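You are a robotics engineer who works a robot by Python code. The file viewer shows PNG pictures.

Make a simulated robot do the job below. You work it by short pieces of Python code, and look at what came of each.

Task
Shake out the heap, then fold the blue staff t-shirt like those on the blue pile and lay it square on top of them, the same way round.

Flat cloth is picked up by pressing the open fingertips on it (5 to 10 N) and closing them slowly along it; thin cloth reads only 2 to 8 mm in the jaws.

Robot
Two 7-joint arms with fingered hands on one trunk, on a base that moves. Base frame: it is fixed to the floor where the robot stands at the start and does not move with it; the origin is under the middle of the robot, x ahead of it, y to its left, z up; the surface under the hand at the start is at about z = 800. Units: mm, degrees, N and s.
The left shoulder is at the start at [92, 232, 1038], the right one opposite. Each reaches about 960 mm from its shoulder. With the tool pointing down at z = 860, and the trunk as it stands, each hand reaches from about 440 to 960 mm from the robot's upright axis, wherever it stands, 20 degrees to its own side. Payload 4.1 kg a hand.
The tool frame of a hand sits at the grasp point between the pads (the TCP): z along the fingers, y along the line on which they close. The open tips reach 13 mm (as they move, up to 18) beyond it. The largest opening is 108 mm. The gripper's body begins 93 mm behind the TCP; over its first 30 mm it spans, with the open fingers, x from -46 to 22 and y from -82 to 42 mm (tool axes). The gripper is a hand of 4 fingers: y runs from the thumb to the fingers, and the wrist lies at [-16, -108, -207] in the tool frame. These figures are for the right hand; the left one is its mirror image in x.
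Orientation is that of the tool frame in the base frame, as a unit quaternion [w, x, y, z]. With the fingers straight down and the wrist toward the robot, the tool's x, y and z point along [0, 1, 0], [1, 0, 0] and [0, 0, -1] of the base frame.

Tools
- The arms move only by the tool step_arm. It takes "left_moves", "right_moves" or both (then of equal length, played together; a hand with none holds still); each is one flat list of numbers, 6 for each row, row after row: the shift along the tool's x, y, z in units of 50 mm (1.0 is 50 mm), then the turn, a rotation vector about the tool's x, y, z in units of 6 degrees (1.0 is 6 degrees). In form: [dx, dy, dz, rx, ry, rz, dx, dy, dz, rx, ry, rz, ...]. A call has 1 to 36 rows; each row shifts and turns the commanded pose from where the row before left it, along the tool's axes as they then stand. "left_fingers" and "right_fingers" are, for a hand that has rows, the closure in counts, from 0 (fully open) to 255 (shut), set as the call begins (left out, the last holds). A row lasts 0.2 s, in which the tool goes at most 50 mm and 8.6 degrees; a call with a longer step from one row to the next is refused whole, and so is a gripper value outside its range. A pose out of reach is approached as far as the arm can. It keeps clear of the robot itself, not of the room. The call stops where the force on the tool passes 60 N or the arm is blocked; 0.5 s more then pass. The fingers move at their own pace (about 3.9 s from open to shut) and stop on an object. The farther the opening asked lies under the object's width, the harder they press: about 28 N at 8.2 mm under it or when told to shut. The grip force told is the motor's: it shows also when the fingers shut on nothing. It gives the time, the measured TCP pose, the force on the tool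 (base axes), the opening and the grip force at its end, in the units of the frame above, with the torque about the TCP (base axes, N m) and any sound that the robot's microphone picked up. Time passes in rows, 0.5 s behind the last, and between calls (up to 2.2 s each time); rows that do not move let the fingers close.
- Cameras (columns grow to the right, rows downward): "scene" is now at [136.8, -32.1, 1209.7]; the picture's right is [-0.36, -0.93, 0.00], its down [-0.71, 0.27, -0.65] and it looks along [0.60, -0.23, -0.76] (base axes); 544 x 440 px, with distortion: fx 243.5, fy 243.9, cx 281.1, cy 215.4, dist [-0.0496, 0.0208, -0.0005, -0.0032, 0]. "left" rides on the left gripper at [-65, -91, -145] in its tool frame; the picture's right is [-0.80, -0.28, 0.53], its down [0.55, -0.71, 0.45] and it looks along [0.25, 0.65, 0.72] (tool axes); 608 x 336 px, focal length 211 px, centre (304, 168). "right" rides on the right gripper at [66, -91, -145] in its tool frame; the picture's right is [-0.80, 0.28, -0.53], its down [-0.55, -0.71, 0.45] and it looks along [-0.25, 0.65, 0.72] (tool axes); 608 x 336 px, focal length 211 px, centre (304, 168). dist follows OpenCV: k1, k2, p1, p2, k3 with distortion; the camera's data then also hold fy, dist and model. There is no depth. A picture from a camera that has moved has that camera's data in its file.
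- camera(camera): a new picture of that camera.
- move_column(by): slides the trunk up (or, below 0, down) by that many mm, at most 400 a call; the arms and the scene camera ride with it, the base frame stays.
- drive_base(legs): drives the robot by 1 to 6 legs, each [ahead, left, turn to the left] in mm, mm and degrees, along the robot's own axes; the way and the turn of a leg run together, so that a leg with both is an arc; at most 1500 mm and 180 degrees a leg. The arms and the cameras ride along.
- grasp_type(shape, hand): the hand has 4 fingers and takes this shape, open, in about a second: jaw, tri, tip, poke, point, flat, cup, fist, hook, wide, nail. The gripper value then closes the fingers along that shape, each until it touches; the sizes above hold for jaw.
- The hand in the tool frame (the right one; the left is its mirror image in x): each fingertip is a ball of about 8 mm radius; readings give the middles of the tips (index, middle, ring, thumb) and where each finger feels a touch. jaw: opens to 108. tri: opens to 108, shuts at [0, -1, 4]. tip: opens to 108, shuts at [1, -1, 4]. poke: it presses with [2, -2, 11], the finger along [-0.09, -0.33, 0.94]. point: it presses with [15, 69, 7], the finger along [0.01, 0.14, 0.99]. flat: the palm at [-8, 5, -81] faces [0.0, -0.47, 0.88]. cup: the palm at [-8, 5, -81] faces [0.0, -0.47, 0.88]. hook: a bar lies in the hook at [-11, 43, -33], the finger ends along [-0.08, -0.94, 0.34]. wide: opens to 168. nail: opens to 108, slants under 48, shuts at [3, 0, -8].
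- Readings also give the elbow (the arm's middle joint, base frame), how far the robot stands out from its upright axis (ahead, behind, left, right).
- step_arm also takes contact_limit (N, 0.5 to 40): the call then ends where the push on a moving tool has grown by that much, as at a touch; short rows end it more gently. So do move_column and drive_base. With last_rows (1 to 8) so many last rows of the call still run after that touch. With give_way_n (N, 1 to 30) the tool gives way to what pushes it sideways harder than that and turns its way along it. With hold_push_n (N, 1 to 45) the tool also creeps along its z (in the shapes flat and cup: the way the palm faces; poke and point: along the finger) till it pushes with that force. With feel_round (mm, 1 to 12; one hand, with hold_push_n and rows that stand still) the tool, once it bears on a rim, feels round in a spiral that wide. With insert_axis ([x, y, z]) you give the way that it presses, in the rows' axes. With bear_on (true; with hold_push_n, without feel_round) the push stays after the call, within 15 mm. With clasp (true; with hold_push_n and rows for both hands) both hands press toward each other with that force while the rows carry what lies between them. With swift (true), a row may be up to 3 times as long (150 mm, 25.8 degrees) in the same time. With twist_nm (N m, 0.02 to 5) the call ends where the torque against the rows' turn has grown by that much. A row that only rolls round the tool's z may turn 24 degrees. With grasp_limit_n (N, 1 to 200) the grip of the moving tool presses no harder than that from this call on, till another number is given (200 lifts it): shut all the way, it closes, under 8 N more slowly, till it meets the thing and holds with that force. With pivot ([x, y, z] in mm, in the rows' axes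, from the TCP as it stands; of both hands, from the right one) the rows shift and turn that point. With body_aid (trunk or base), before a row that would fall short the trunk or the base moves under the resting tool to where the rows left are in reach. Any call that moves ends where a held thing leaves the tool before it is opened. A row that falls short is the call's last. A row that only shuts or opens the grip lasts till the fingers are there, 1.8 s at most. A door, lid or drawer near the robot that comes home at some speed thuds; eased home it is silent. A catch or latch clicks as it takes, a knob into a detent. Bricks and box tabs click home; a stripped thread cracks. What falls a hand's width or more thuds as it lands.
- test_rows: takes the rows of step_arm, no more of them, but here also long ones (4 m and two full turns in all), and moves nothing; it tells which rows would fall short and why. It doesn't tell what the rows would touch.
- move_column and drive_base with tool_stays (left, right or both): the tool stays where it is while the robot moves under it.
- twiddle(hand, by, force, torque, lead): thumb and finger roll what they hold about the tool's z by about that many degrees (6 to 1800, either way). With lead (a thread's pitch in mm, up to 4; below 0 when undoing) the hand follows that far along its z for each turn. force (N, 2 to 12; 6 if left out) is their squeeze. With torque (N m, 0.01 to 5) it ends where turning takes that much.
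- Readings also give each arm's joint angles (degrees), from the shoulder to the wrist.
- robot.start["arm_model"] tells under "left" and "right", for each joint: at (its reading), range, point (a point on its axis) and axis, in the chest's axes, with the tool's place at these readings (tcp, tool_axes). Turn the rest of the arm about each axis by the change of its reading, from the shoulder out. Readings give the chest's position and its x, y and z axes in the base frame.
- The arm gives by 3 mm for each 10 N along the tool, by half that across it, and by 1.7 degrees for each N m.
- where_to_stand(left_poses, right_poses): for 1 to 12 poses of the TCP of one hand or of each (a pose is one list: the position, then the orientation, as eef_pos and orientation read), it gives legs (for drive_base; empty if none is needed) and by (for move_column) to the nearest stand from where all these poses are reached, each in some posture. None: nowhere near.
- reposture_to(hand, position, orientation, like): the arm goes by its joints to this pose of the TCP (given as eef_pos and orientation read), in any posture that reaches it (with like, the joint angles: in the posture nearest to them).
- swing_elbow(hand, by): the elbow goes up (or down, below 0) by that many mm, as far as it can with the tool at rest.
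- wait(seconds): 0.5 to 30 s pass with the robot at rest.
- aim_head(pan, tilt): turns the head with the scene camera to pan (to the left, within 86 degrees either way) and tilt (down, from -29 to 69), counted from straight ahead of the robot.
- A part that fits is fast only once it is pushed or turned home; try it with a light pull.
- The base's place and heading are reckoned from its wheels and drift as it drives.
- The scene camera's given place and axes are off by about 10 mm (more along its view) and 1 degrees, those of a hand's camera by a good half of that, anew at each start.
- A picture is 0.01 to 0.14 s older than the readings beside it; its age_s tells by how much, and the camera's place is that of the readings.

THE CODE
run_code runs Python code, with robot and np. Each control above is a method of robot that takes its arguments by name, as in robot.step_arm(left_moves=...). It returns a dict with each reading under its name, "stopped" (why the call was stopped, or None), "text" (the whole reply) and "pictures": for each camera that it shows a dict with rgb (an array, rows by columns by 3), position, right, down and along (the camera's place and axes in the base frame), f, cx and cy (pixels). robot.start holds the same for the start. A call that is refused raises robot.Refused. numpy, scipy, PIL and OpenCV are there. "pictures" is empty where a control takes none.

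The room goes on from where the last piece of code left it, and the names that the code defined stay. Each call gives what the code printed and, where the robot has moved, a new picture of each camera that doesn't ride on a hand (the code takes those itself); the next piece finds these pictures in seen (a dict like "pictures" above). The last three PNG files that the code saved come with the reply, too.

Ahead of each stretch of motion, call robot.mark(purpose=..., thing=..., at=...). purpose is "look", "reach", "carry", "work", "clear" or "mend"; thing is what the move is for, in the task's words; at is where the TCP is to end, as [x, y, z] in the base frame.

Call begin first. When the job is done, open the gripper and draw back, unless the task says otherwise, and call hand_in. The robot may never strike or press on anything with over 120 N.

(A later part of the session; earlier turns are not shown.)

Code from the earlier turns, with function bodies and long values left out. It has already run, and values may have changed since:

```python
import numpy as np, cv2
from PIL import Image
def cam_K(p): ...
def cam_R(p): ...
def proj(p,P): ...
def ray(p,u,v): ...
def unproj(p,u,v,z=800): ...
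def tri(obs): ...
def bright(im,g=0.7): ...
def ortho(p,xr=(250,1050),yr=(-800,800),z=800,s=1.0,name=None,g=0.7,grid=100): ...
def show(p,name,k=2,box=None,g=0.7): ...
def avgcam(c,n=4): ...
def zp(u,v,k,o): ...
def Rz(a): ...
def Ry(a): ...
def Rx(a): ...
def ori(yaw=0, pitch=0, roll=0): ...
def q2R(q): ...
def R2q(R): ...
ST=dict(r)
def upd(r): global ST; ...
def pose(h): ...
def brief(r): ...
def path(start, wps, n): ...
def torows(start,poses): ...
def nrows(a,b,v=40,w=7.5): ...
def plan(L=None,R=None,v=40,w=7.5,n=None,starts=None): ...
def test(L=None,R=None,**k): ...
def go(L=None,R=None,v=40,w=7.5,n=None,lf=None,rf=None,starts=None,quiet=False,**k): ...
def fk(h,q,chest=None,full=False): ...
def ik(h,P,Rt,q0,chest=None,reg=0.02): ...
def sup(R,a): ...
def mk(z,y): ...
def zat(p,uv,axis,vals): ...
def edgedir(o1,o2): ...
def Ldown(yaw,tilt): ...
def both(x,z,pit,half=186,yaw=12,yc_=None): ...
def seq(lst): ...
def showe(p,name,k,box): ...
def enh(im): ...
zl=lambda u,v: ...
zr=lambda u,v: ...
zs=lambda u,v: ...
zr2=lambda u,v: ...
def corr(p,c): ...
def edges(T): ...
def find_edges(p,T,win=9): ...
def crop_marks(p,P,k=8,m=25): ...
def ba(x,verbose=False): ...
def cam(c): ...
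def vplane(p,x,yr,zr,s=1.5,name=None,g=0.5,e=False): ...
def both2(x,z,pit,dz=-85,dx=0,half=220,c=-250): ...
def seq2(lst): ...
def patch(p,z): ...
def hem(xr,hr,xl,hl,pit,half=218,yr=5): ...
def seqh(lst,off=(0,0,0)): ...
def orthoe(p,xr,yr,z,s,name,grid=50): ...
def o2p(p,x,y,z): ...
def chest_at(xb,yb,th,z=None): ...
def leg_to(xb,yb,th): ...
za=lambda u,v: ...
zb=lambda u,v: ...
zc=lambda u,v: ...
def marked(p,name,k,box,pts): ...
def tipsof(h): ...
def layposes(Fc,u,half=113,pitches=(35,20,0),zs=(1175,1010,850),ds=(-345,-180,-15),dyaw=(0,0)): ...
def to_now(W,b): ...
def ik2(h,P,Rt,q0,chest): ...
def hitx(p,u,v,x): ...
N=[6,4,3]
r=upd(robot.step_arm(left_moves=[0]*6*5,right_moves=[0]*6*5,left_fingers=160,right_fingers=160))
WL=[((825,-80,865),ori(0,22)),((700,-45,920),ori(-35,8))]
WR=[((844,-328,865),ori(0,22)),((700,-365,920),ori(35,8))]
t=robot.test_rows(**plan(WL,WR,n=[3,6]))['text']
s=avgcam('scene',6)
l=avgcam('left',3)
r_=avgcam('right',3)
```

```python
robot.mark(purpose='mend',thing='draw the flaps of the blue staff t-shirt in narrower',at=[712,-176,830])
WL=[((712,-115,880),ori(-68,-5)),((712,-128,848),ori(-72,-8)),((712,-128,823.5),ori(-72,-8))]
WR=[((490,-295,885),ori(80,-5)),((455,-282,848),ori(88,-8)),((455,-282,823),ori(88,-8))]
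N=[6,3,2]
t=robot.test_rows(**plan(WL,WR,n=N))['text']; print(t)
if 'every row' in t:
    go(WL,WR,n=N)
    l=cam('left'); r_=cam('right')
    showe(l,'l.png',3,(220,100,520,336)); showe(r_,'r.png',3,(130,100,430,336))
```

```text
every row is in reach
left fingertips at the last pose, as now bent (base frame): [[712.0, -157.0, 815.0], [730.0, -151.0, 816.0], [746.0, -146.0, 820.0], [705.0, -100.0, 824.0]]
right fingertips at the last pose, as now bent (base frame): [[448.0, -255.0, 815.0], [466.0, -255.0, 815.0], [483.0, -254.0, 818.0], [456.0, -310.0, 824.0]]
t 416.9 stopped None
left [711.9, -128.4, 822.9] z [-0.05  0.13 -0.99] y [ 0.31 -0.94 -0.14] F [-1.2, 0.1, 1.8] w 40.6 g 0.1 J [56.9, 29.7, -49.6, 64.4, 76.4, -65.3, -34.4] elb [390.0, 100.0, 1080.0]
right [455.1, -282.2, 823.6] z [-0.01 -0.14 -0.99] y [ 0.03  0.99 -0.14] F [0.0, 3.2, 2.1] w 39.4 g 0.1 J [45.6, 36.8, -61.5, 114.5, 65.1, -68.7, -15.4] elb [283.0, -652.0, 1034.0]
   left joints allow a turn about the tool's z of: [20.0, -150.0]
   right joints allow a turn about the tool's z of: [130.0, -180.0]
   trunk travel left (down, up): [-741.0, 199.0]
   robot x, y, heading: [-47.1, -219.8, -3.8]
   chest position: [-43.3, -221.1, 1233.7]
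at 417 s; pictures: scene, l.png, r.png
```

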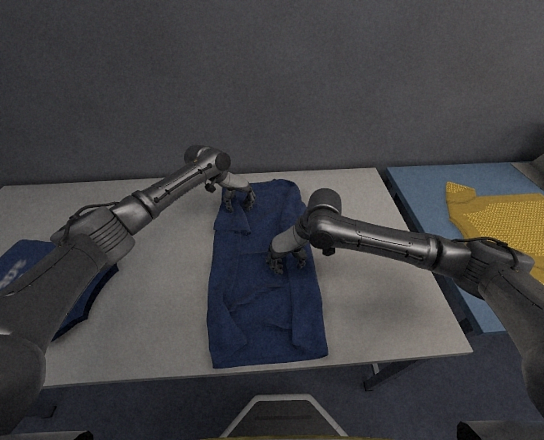

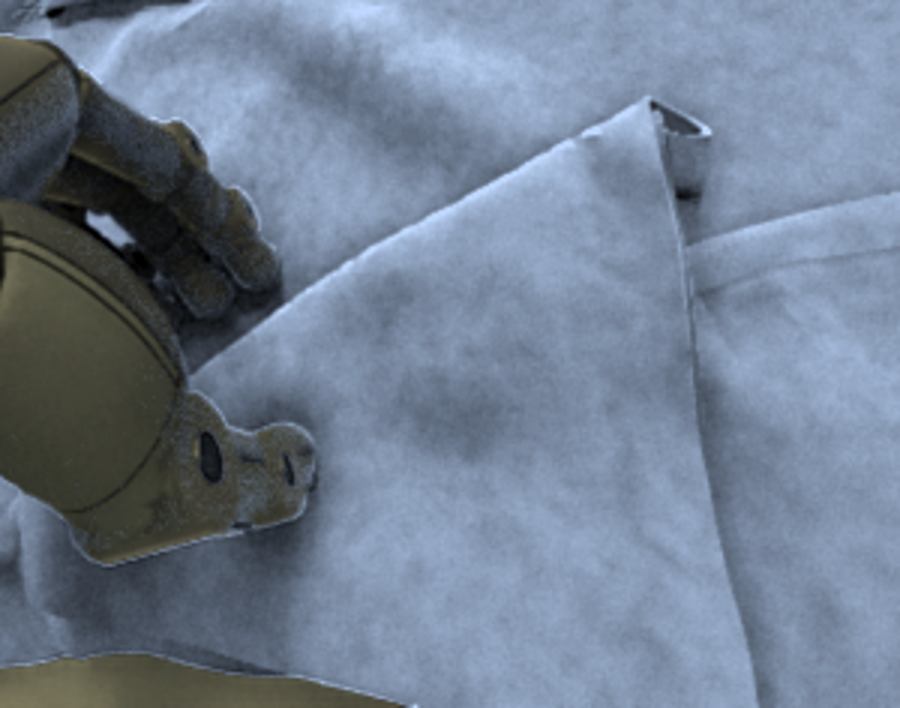

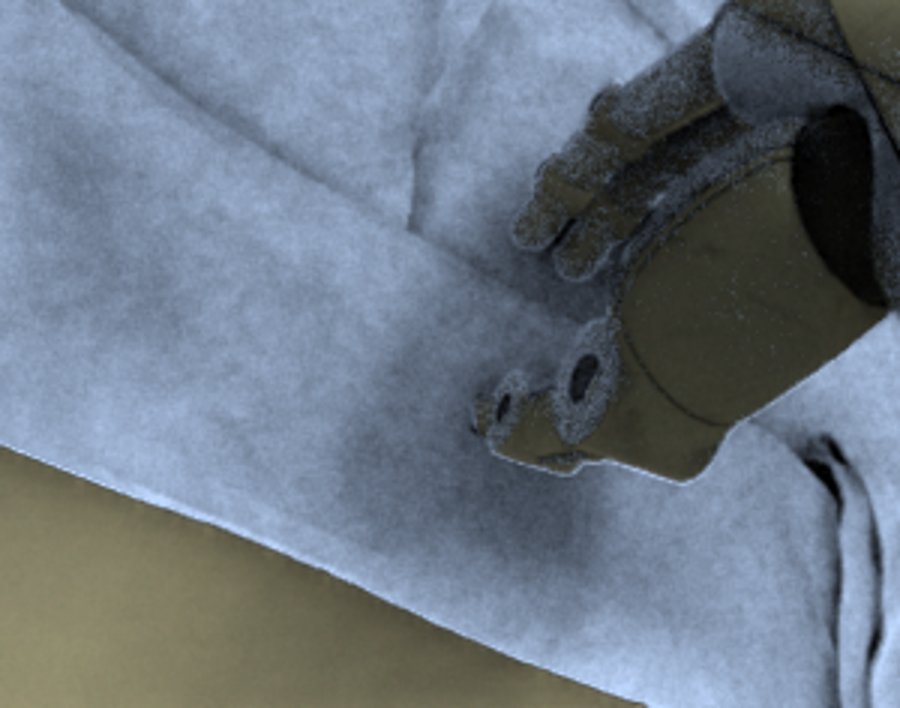

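```python
pl,_=pose('left'); pr,_=pose('right')
go([(pl+[0,0,-2.5],None)],[(pr+[0,0,-3],None)],n=[11],lf=255,rf=255)
print(ST['left_fingertips'],ST['right_fingertips'])
if min(ST['left_finger_force'],ST['right_finger_force'])>10:
    WL=[((712,-136,846),None),((713,-158,850),None),((714,-175,830),None)]
    WR=[((455,-277,836),None),((455,-265,838),None),((455,-255,826),None)]
    go(WL,WR,n=[2,2,2])
s=avgcam('scene',4); l=cam('left'); r_=cam('right')
orthoe(s,(150,950),(-420,20),806,1.4,'s.png',50); showe(l,'l.png',2,(0,0,608,336)); showe(r_,'r.png',2,(0,0,608,336))
```

```text
t 422.4 stopped None
left [711.6, -128.2, 821.9] z [-0.05  0.13 -0.99] y [ 0.31 -0.94 -0.14] F [-1.1, -0.3, 1.9] w 0.0 g 28.0 J [56.9, 29.7, -49.6, 64.4, 76.3, -65.2, -34.4] elb [390.0, 100.0, 1079.0]
right [455.2, -282.9, 819.7] z [-0.01 -0.14 -0.99] y [ 0.04  0.99 -0.14] F [-0.3, 2.2, 2.8] w 0.0 g 28.0 J [45.4, 36.7, -61.6, 114.1, 64.8, -68.3, -15.7] elb [282.0, -652.0, 1032.0]
   left joints allow a turn about the tool's z of: [20.0, -150.0]
   right joints allow a turn about the tool's z of: [130.0, -180.0]
   trunk travel left (down, up): [-741.0, 199.0]
   robot x, y, heading: [-47.1, -219.8, -3.8]
   chest position: [-43.4, -221.0, 1233.7]
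[[-10.0, 2.9, 5.3], [9.8, 1.9, 4.5], [26.8, 1.4, -0.1], [-0.8, -7.7, 4.3]] [[12.9, 8.2, 5.6], [-11.6, -10.4, -2.3], [-26.3, -0.3, -0.1], [3.2, 4.5, 2.5]]
t 424.1 stopped None
left [713.8, -174.6, 830.1] z [-0.05  0.13 -0.99] y [ 0.31 -0.94 -0.14] F [-0.8, 3.7, 2.3] w 0.0 g 27.8 J [59.3, 25.4, -50.4, 62.2, 74.3, -65.1, -31.4] elb [399.1, 68.0, 1083.0]
right [454.4, -254.7, 826.5] z [-0.01 -0.14 -0.99] y [ 0.03  0.99 -0.14] F [0.1, 0.0, 1.5] w 0.0 g 3.3 J [46.9, 33.4, -62.5, 113.4, 63.5, -69.4, -12.9] elb [294.0, -631.0, 1030.0]
   left joints allow a turn about the tool's z of: [20.0, -140.0]
   right joints allow a turn about the tool's z of: [120.0, -180.0]
   trunk travel left (down, up): [-741.0, 199.0]
   robot x, y, heading: [-47.1, -219.8, -3.8]
   chest position: [-43.3, -221.2, 1233.7]
at 425 s; pictures: scene, s.png, l.png, r.png
```

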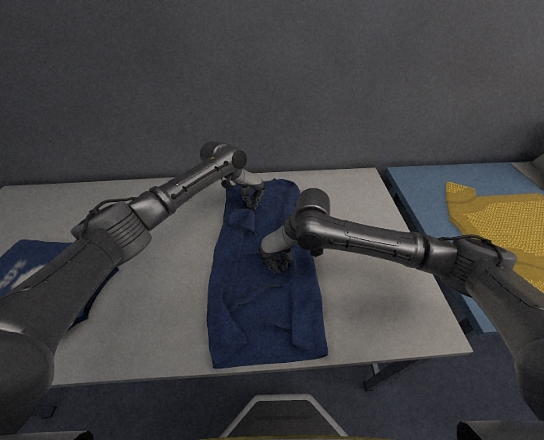

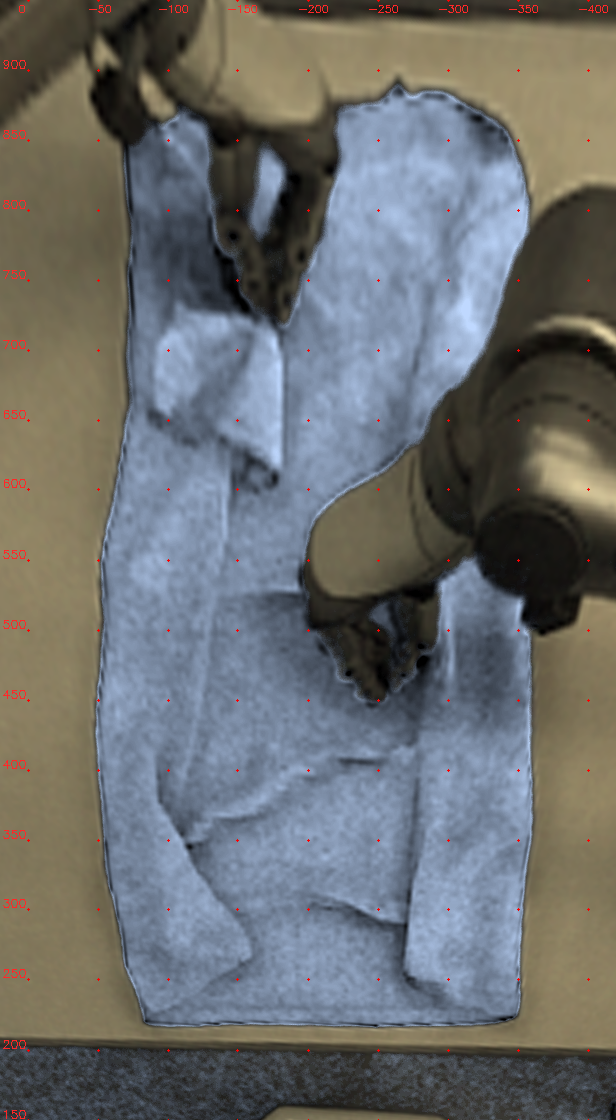

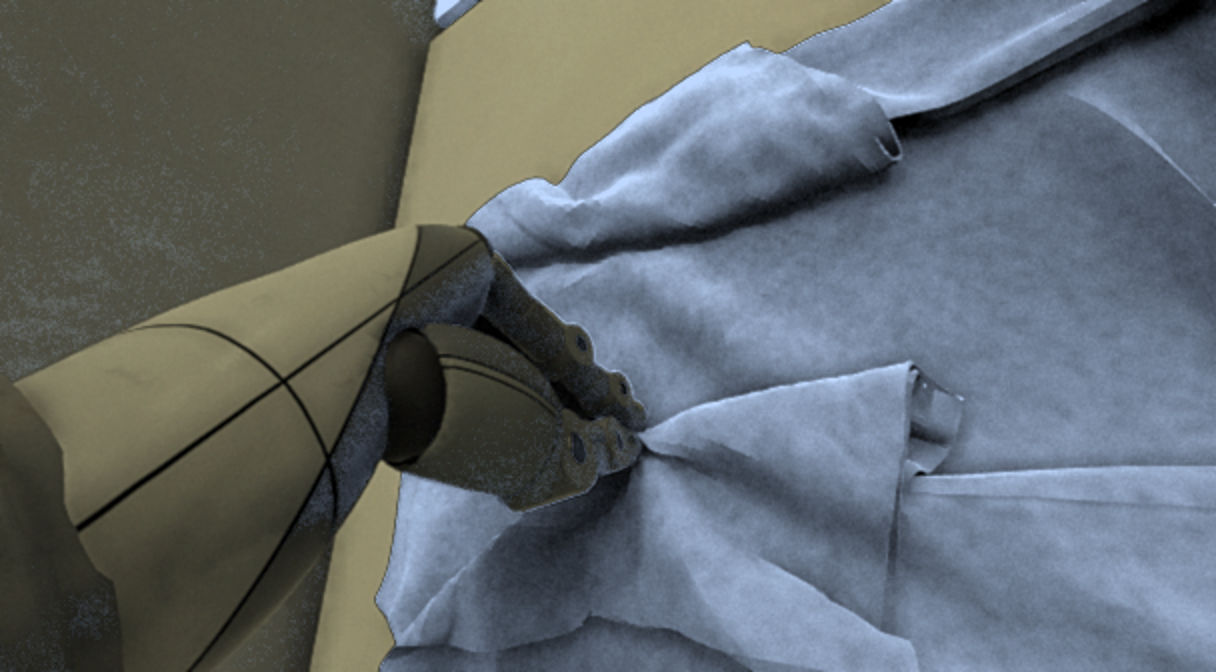

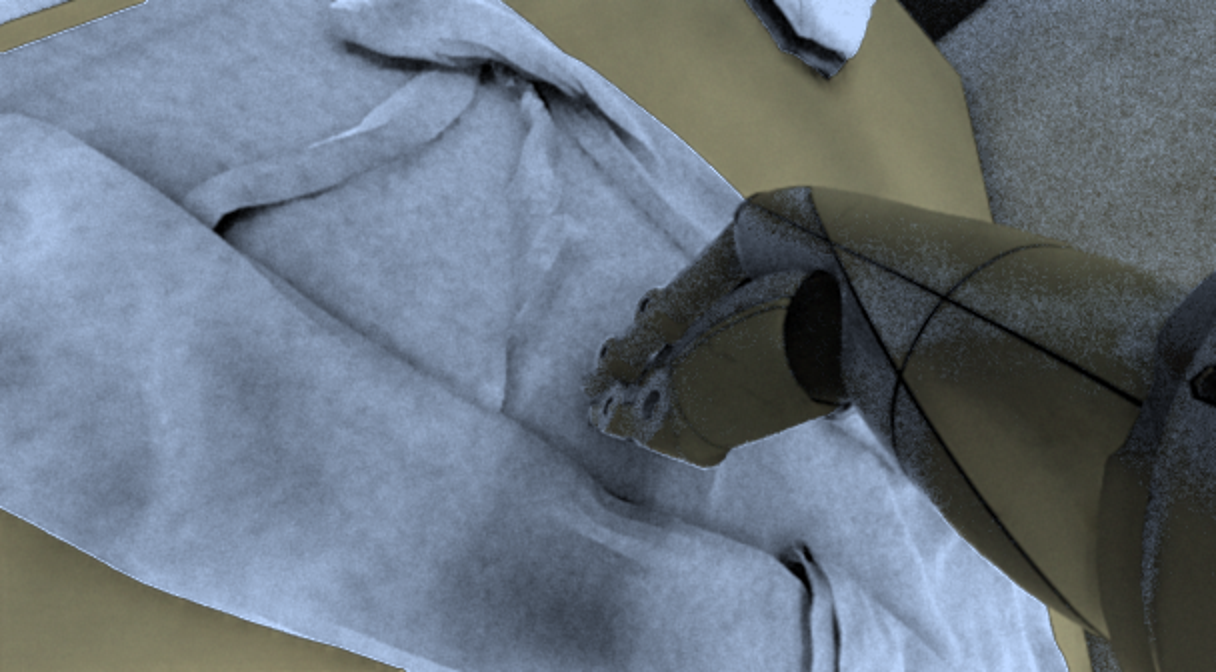

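```python
go(R=[((446,-272,836),ori(88,-5)),((436,-289,834),ori(88,-3)),((436,-289,819),ori(88,-3))],n=[3,2,2],rf=160,quiet=True)
pr,_=pose('right')
go(R=[(pr+[0,0,-2],None)],n=[11],rf=255,grasp_limit_n=16)
print(ST['right_fingertips'])
r_=cam('right'); showe(r_,'r.png',3,(130,100,430,336))
```

```text
t 433.4 stopped None
left [714.1, -174.8, 829.7] z [-0.05  0.13 -0.99] y [ 0.31 -0.94 -0.14] F [-1.5, 3.4, 1.2] w 0.0 g 27.8 J [59.3, 25.2, -50.4, 61.9, 74.4, -65.0, -31.6] elb [399.0, 67.0, 1083.0]
right [436.4, -289.3, 817.4] z [-0.   -0.05 -1.  ] y [ 0.03  1.   -0.05] F [2.3, 0.2, 0.8] w 0.0 g 15.9 J [41.1, 39.7, -59.9, 117.9, 65.1, -64.0, -17.7] elb [257.0, -674.0, 1023.0]
   right joints allow a turn about the tool's z of: [130.0, -190.0]
   trunk travel left (down, up): [-741.0, 199.0]
   robot x, y, heading: [-47.1, -219.8, -3.8]
   chest position: [-43.7, -221.3, 1233.7]
[[4.1, 5.5, 4.8], [-10.1, 2.2, 4.4], [-27.5, 1.2, 0.0], [0.9, -8.4, 4.2]]
at 433 s; pictures: scene, r.png
```

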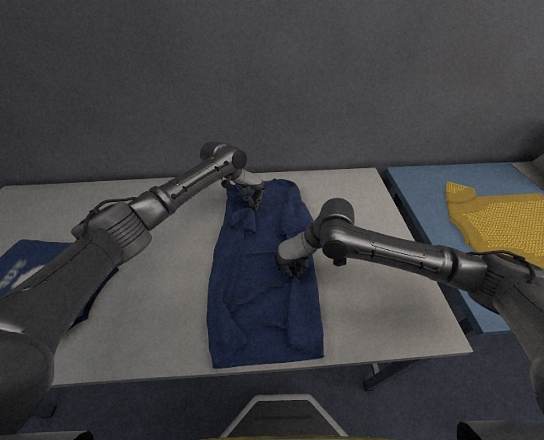

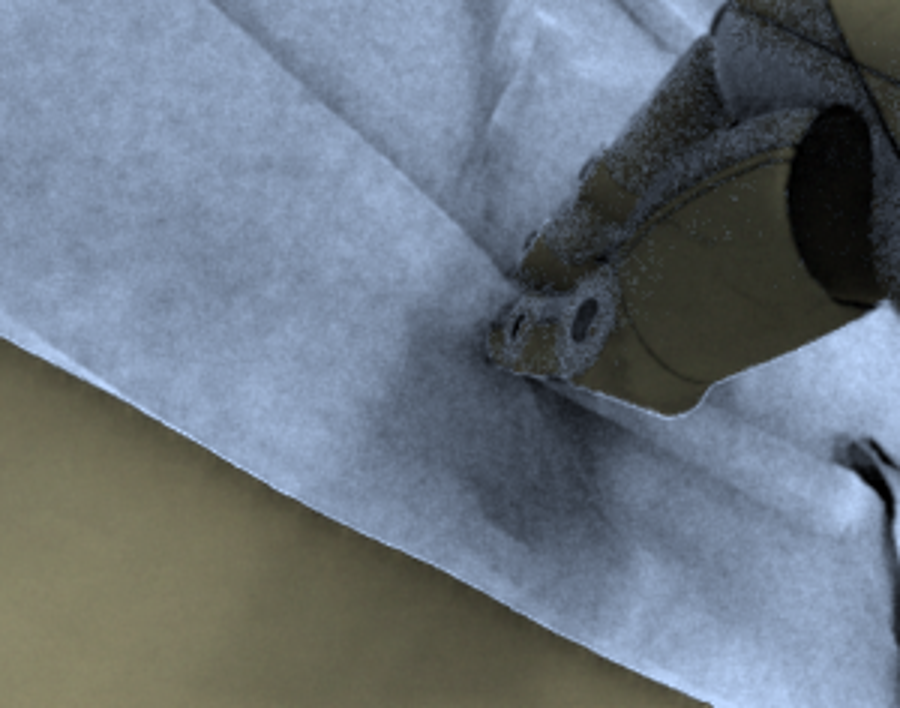

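```python
go(R=[((436,-284,834),None),((437,-270,836),None),((438,-260,824),None)],n=[2,2,2])
s=avgcam('scene',4); l=cam('left'); r_=cam('right')
orthoe(s,(150,950),(-420,20),806,1.4,'s.png',50); showe(l,'l.png',2,(0,0,608,336)); showe(r_,'r.png',2,(0,0,608,336))
```

```text
t 435.1 stopped None
left [714.2, -174.6, 829.6] z [-0.05  0.13 -0.99] y [ 0.31 -0.94 -0.14] F [-1.5, 3.4, 1.3] w 0.0 g 27.8 J [59.3, 25.3, -50.4, 61.9, 74.4, -65.0, -31.6] elb [399.0, 67.0, 1083.0]
right [437.5, -259.9, 823.0] z [-0.   -0.05 -1.  ] y [ 0.03  1.   -0.05] F [0.6, 1.2, 2.3] w 0.0 g 16.0 J [42.7, 36.1, -61.0, 116.9, 63.2, -65.1, -14.7] elb [270.0, -652.0, 1018.0]
   right joints allow a turn about the tool's z of: [120.0, -190.0]
   trunk travel left (down, up): [-741.0, 199.0]
   robot x, y, heading: [-47.1, -219.8, -3.8]
   chest position: [-43.4, -221.2, 1233.7]
at 435 s; pictures: scene, s.png, l.png, r.png
```

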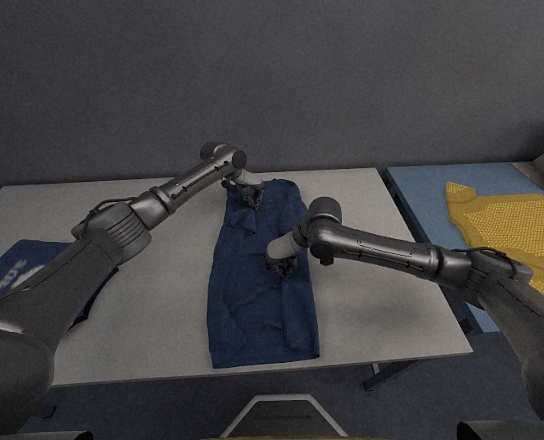

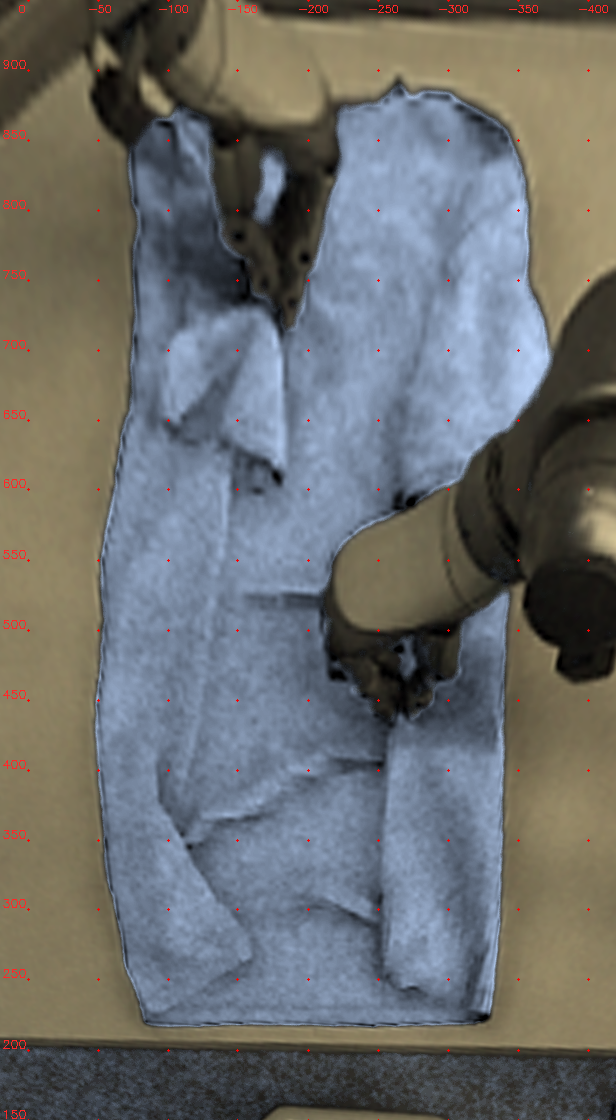

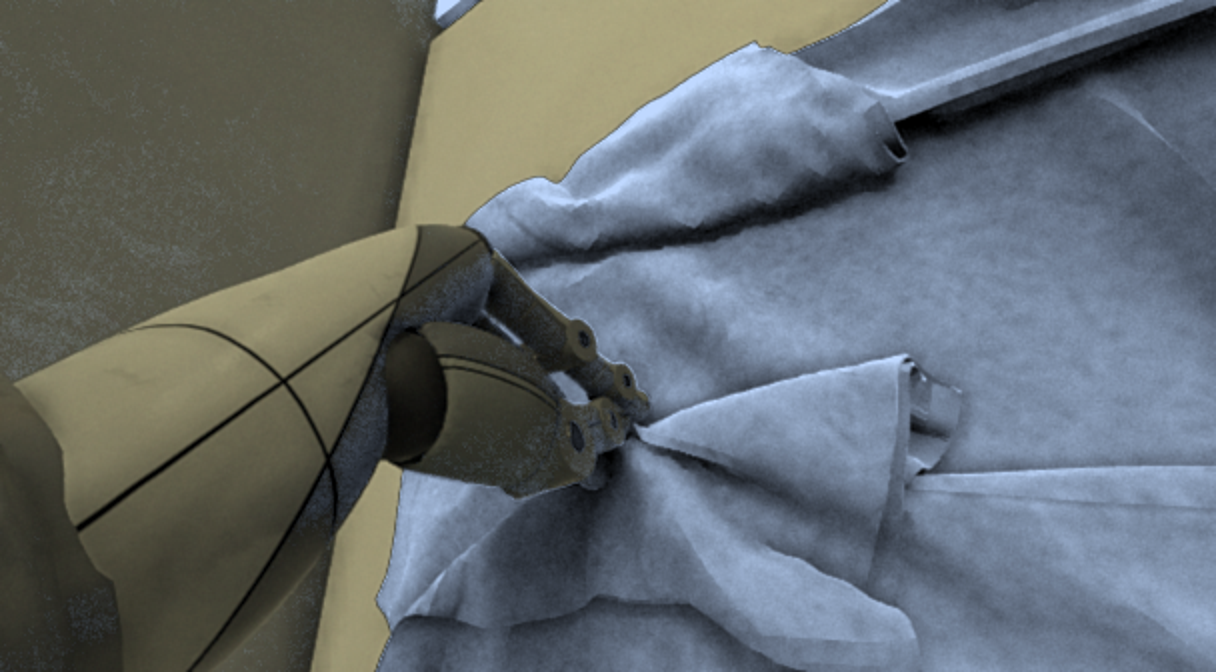

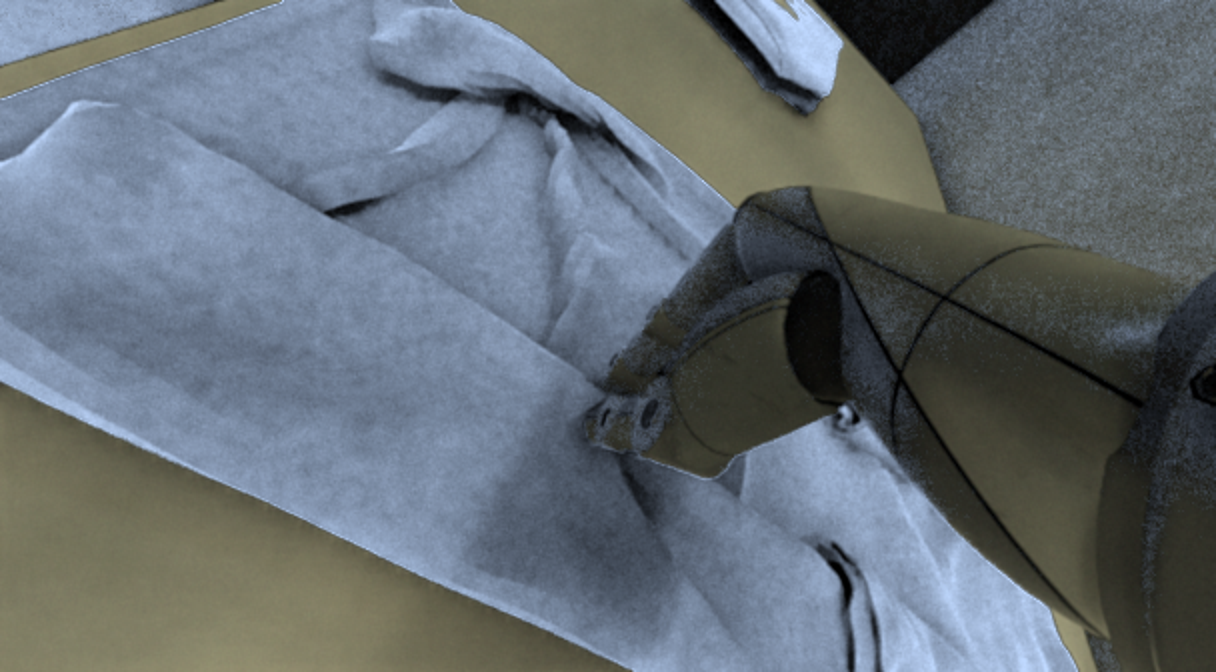

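```python
r=upd(robot.step_arm(left_moves=[0]*6*4,right_moves=[0]*6*4,left_fingers=160,right_fingers=160)); print(r['stopped'])
WL=[((714,-174,862),None),((610,-115,890),ori(-82,-5)),((485,-118,865),ori(-86,-3)),((480,-118,840),ori(-86,-3))]
WR=[((438,-261,856),None),((580,-315,895),ori(82,-5)),((735,-300,875),ori(77,-8)),((742,-299,852),ori(77,-8))]
N=[2,4,4,2]
t=robot.test_rows(**plan(WL+[((480,-118,817),None)],WR+[((742,-299,822),None)],n=N+[2]))['text']; print(t)
if 'every row' in t: go(WL,WR,n=N)
s=avgcam('scene',4); l=avgcam('left',3); r_=avgcam('right',3)
orthoe(s,(150,950),(-420,20),806,1.4,'s.png',50)
Image.fromarray(np.hstack([orthoe(l,(380,600),(-220,-30),808,3,None,20),orthoe(r_,(620,840),(-380,-190),817,3,None,20)])).save('o.png')
```

```text
None
right hand would fall short: row 11, 12, 13, 14 (row 11: the arm is stretched; short by 9.0 mm and 0.0 degrees; the last pose is in reach with the trunk moved by -100.0 mm; with body_aid the robot looks for a place from which the rows are in reach)
left fingertips at the last pose, as now bent (base frame): [[474.0, -145.0, 810.0], [491.0, -144.0, 810.0], [509.0, -143.0, 814.0], [480.0, -89.0, 814.0]]
right fingertips at the last pose, as now bent (base frame): [[739.0, -271.0, 814.0], [758.0, -274.0, 814.0], [775.0, -277.0, 818.0], [738.0, -326.0, 823.0]]
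at 437 s; pictures: scene, s.png, o.png
```

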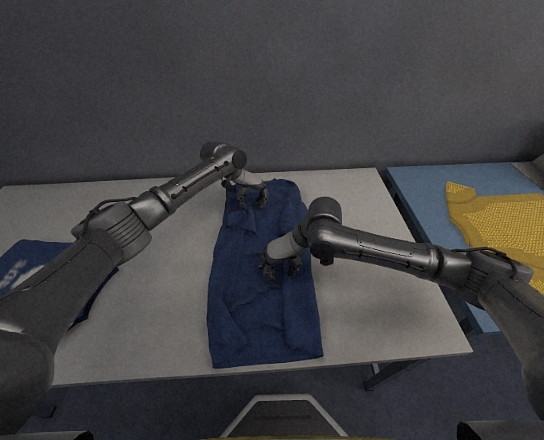

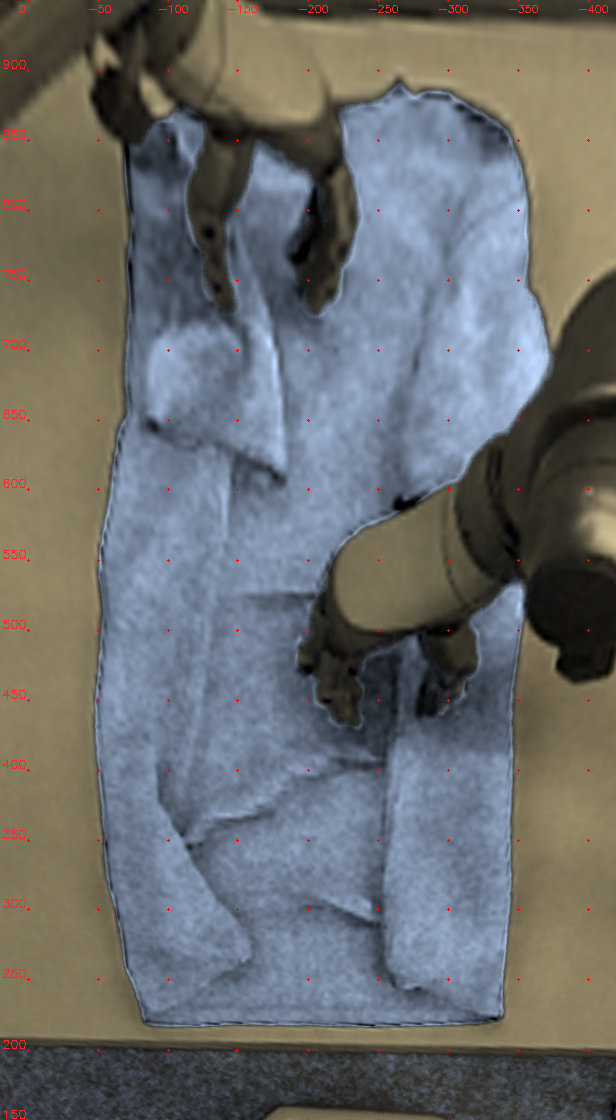

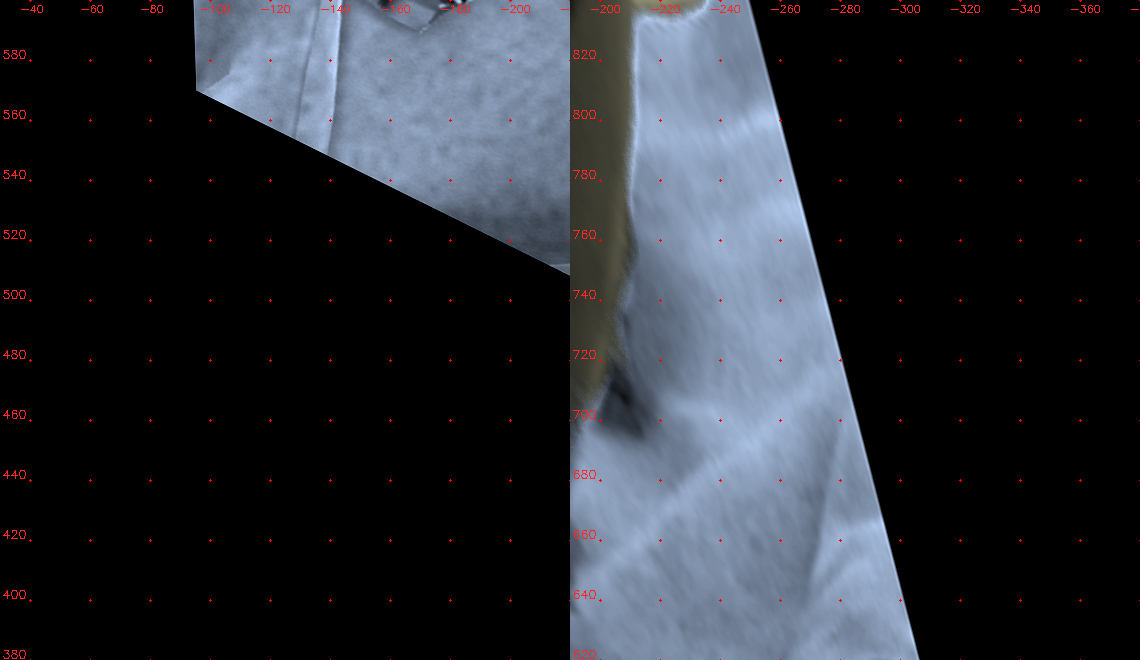

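```python
go([((714,-174,862),None),((600,-120,890),ori(-82,-5))],[((438,-261,856),None),((520,-310,895),ori(82,-5))],n=[2,4],quiet=True)
x0,y0,t0=ST['robot x, y, heading']
r=upd(robot.drive_base(legs=[leg_to(x0+58,y0,t0)])); brief(r)
WL=[((490,-118,868),ori(-86,-3)),((480,-118,842),ori(-86,-3))]
WR=[((733,-301,878),ori(75,-8)),((742,-299,854),ori(75,-8))]
N=[5,2]
t=robot.test_rows(**plan(WL+[((480,-118,817),None)],WR+[((742,-299,822),None)],n=N+[2]))['text']; print(t)
if 'every row' in t: go(WL,WR,n=N)
s=avgcam('scene',4); l=avgcam('left',3); r_=avgcam('right',3)
orthoe(s,(150,950),(-420,20),806,1.4,'s.png',50)
Image.fromarray(np.hstack([orthoe(l,(380,600),(-220,-30),808,3,None,20),orthoe(r_,(620,840),(-380,-190),817,3,None,20)])).save('o.png')
```

```text
t 440.3 stopped None
left [656.8, -119.4, 890.6] z [-0.01  0.09 -1.  ] y [ 0.14 -0.99 -0.09] F [0.7, 2.3, 0.5] w 41.8 g 0.0 J [48.4, 44.2, -46.0, 100.1, 78.5, -70.6, -25.5] elb [401.0, 202.0, 1079.0]
right [578.0, -309.6, 895.6] z [-0.01 -0.09 -1.  ] y [ 0.14  0.99 -0.09] F [-0.5, 0.0, 0.8] w 40.8 g 0.1 J [51.4, 40.4, -54.0, 110.4, 74.8, -69.2, -16.3] elb [362.0, -666.0, 1077.0]
   trunk travel left (down, up): [-740.0, 200.0]
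   robot x, y, heading: [9.8, -221.3, -4.0]
   chest position: [13.9, -221.4, 1233.4]
every row is in reach
left fingertips at the last pose, as now bent (base frame): [[475.0, -146.0, 810.0], [492.0, -145.0, 810.0], [510.0, -144.0, 814.0], [481.0, -90.0, 814.0]]
right fingertips at the last pose, as now bent (base frame): [[741.0, -271.0, 814.0], [759.0, -275.0, 814.0], [776.0, -279.0, 818.0], [737.0, -327.0, 823.0]]
t 442.1 stopped None
left [480.8, -117.1, 841.7] z [ 0.    0.05 -1.  ] y [ 0.07 -1.   -0.05] F [-1.5, 2.1, 1.4] w 41.8 g 0.1 J [29.5, 52.0, -48.8, 129.6, 64.1, -65.4, -13.9] elb [302.0, 270.0, 1032.0]
right [743.2, -298.1, 853.8] z [-0.03 -0.13 -0.99] y [ 0.25  0.96 -0.14] F [0.9, -0.5, -0.3] w 40.8 g 0.1 J [63.7, 22.5, -55.0, 64.0, 79.2, -66.7, -35.1] elb [431.0, -540.0, 1101.0]
   left joints allow a turn about the tool's z of: [240.0, -130.0]
   right joints allow a turn about the tool's z of: [150.0, -20.0]
   trunk travel left (down, up): [-740.0, 200.0]
   robot x, y, heading: [9.7, -221.3, -4.0]
   chest position: [14.6, -220.3, 1233.4]
at 442 s; pictures: scene, s.png, o.png
```

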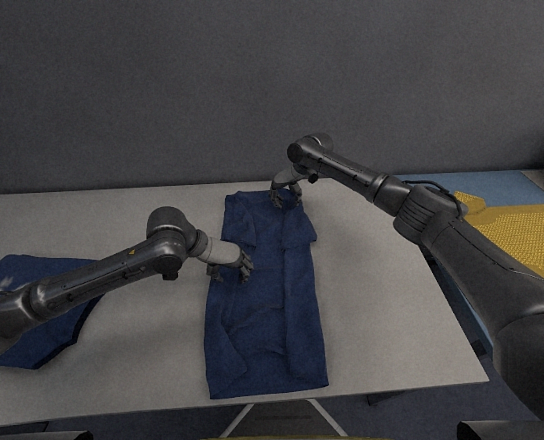

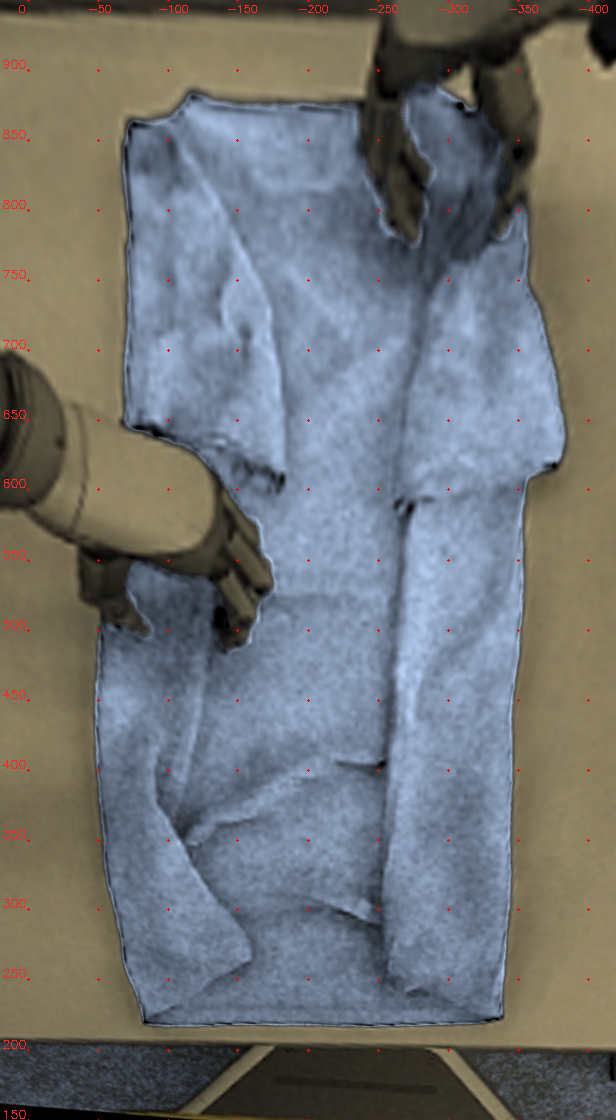

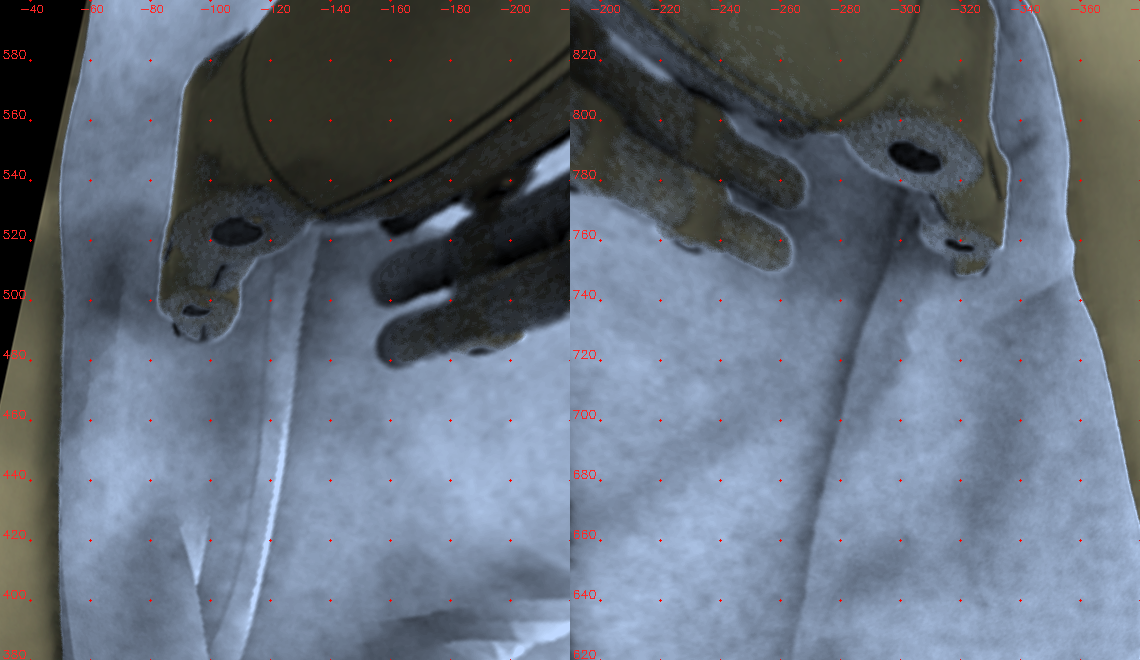

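```python
import inspect
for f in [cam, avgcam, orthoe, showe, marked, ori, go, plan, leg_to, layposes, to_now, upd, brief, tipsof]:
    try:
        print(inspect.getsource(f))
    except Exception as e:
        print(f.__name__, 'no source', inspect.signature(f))
p=avgcam('scene',4)
showe(p,'s.png',2,None)
print(pose('left'),pose('right'))
```

```text
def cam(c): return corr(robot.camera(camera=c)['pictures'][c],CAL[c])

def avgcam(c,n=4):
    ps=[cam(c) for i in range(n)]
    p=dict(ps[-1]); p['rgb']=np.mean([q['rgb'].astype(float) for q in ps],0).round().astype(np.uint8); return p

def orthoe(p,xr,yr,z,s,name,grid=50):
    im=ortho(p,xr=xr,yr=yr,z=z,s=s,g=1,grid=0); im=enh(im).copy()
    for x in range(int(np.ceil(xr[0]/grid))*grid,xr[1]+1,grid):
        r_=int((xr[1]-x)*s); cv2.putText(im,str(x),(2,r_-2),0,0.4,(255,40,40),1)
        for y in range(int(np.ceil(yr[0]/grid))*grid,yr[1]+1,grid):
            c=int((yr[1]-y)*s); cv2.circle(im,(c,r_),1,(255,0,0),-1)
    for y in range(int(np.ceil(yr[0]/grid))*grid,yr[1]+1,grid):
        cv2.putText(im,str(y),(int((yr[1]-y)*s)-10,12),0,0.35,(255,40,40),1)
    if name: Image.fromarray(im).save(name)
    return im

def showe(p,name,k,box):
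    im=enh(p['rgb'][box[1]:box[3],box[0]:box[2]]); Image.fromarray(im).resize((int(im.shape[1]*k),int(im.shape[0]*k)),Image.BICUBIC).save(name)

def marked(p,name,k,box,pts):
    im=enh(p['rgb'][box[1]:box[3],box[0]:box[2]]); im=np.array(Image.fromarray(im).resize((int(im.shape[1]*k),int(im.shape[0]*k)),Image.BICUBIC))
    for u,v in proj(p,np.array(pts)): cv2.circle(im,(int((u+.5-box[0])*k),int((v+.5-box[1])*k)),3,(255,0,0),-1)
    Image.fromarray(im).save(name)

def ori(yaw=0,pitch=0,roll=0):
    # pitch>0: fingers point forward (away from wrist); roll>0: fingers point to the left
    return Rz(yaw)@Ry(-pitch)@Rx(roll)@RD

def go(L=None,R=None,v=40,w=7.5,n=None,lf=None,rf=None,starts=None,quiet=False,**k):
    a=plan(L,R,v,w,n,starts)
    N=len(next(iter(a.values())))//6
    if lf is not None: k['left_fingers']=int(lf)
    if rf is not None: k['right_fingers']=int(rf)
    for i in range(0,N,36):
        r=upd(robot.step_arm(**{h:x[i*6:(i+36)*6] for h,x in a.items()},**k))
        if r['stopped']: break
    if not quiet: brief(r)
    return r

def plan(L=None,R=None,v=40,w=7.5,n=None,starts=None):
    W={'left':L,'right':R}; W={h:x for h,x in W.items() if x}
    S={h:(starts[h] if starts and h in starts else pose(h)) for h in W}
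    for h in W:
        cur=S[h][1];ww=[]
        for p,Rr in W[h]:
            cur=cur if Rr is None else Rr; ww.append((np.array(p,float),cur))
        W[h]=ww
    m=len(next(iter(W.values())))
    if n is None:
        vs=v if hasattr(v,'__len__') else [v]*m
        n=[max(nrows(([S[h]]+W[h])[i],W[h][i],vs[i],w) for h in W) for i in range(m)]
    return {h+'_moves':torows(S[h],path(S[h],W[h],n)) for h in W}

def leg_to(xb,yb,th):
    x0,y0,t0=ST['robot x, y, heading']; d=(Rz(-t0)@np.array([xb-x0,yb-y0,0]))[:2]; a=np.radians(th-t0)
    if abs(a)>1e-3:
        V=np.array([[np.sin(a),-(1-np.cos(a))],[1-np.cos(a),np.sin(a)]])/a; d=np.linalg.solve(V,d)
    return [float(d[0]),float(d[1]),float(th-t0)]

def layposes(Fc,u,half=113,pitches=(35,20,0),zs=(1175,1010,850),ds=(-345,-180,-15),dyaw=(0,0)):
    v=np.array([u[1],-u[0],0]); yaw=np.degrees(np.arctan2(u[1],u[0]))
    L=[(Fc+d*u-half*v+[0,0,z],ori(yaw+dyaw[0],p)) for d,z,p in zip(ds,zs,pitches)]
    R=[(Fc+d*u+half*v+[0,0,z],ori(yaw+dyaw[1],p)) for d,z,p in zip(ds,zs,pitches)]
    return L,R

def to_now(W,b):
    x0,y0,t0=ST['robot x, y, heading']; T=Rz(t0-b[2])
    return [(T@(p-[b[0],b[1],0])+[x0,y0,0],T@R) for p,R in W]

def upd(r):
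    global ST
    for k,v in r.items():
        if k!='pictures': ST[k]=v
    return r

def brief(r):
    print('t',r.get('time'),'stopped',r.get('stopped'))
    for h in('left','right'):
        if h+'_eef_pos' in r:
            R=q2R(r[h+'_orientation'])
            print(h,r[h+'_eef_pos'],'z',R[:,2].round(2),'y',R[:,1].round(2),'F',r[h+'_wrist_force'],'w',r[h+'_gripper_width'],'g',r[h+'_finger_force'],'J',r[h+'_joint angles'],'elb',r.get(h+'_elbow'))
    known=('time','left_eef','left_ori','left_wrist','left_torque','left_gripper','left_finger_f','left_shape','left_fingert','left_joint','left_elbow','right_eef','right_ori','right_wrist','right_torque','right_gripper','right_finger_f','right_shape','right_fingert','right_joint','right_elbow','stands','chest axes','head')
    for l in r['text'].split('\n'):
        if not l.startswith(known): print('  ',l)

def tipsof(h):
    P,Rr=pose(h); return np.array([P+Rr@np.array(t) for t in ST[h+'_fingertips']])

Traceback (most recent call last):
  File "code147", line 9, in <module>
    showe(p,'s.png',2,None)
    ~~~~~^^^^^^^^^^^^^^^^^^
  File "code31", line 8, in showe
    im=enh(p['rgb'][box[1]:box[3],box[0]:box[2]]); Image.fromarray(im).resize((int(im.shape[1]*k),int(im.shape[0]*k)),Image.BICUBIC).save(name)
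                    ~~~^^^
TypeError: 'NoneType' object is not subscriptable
at 442 s; pictures: none, as the robot has not moved
```

```python
p=avgcam('scene',4)
showe(p,'s.png',2,(0,0,544,440))
orthoe(p,(150,1000),(-500,100),805,1.2,'o.png')
pl=avgcam('left',3); pr=avgcam('right',3)
im=np.vstack([enh(pl['rgb']),enh(pr['rgb'])]); Image.fromarray(im).resize((912,1008),Image.BICUBIC).save('h.png')
print(pose('left'),pose('right'))
print(tipsof('left'),tipsof('right'))
```

```text
(array([ 480.8, -117.1,  841.7]), array([[ 9.97547637e-01,  6.99903586e-02,  2.48036709e-04],
       [ 6.98903438e-02, -9.96299452e-01,  5.00274041e-02],
       [ 3.74855479e-03, -4.98873833e-02, -9.98747815e-01]])) (array([ 743.2, -298.1,  853.8]), array([[-0.96708194,  0.25224901, -0.03351045],
       [ 0.25445849,  0.95768165, -0.13452413],
       [-0.00184123, -0.13862288, -0.99034353]]))
[[ 475.17933534 -145.3324444   836.37954777]
 [ 492.03779119 -144.17130855  836.84239747]
 [ 510.24825754 -143.87644251  840.4662034 ]
 [ 480.76435072  -89.31926125  840.08777059]] [[ 741.40926761 -270.77189197  846.00847968]
 [ 760.00405972 -273.98306365  846.11840133]
 [ 776.28594618 -278.1013411   849.45905457]
 [ 739.09411306 -326.27065234  855.14016391]]
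at 442 s; pictures: s.png, o.png, h.png
```

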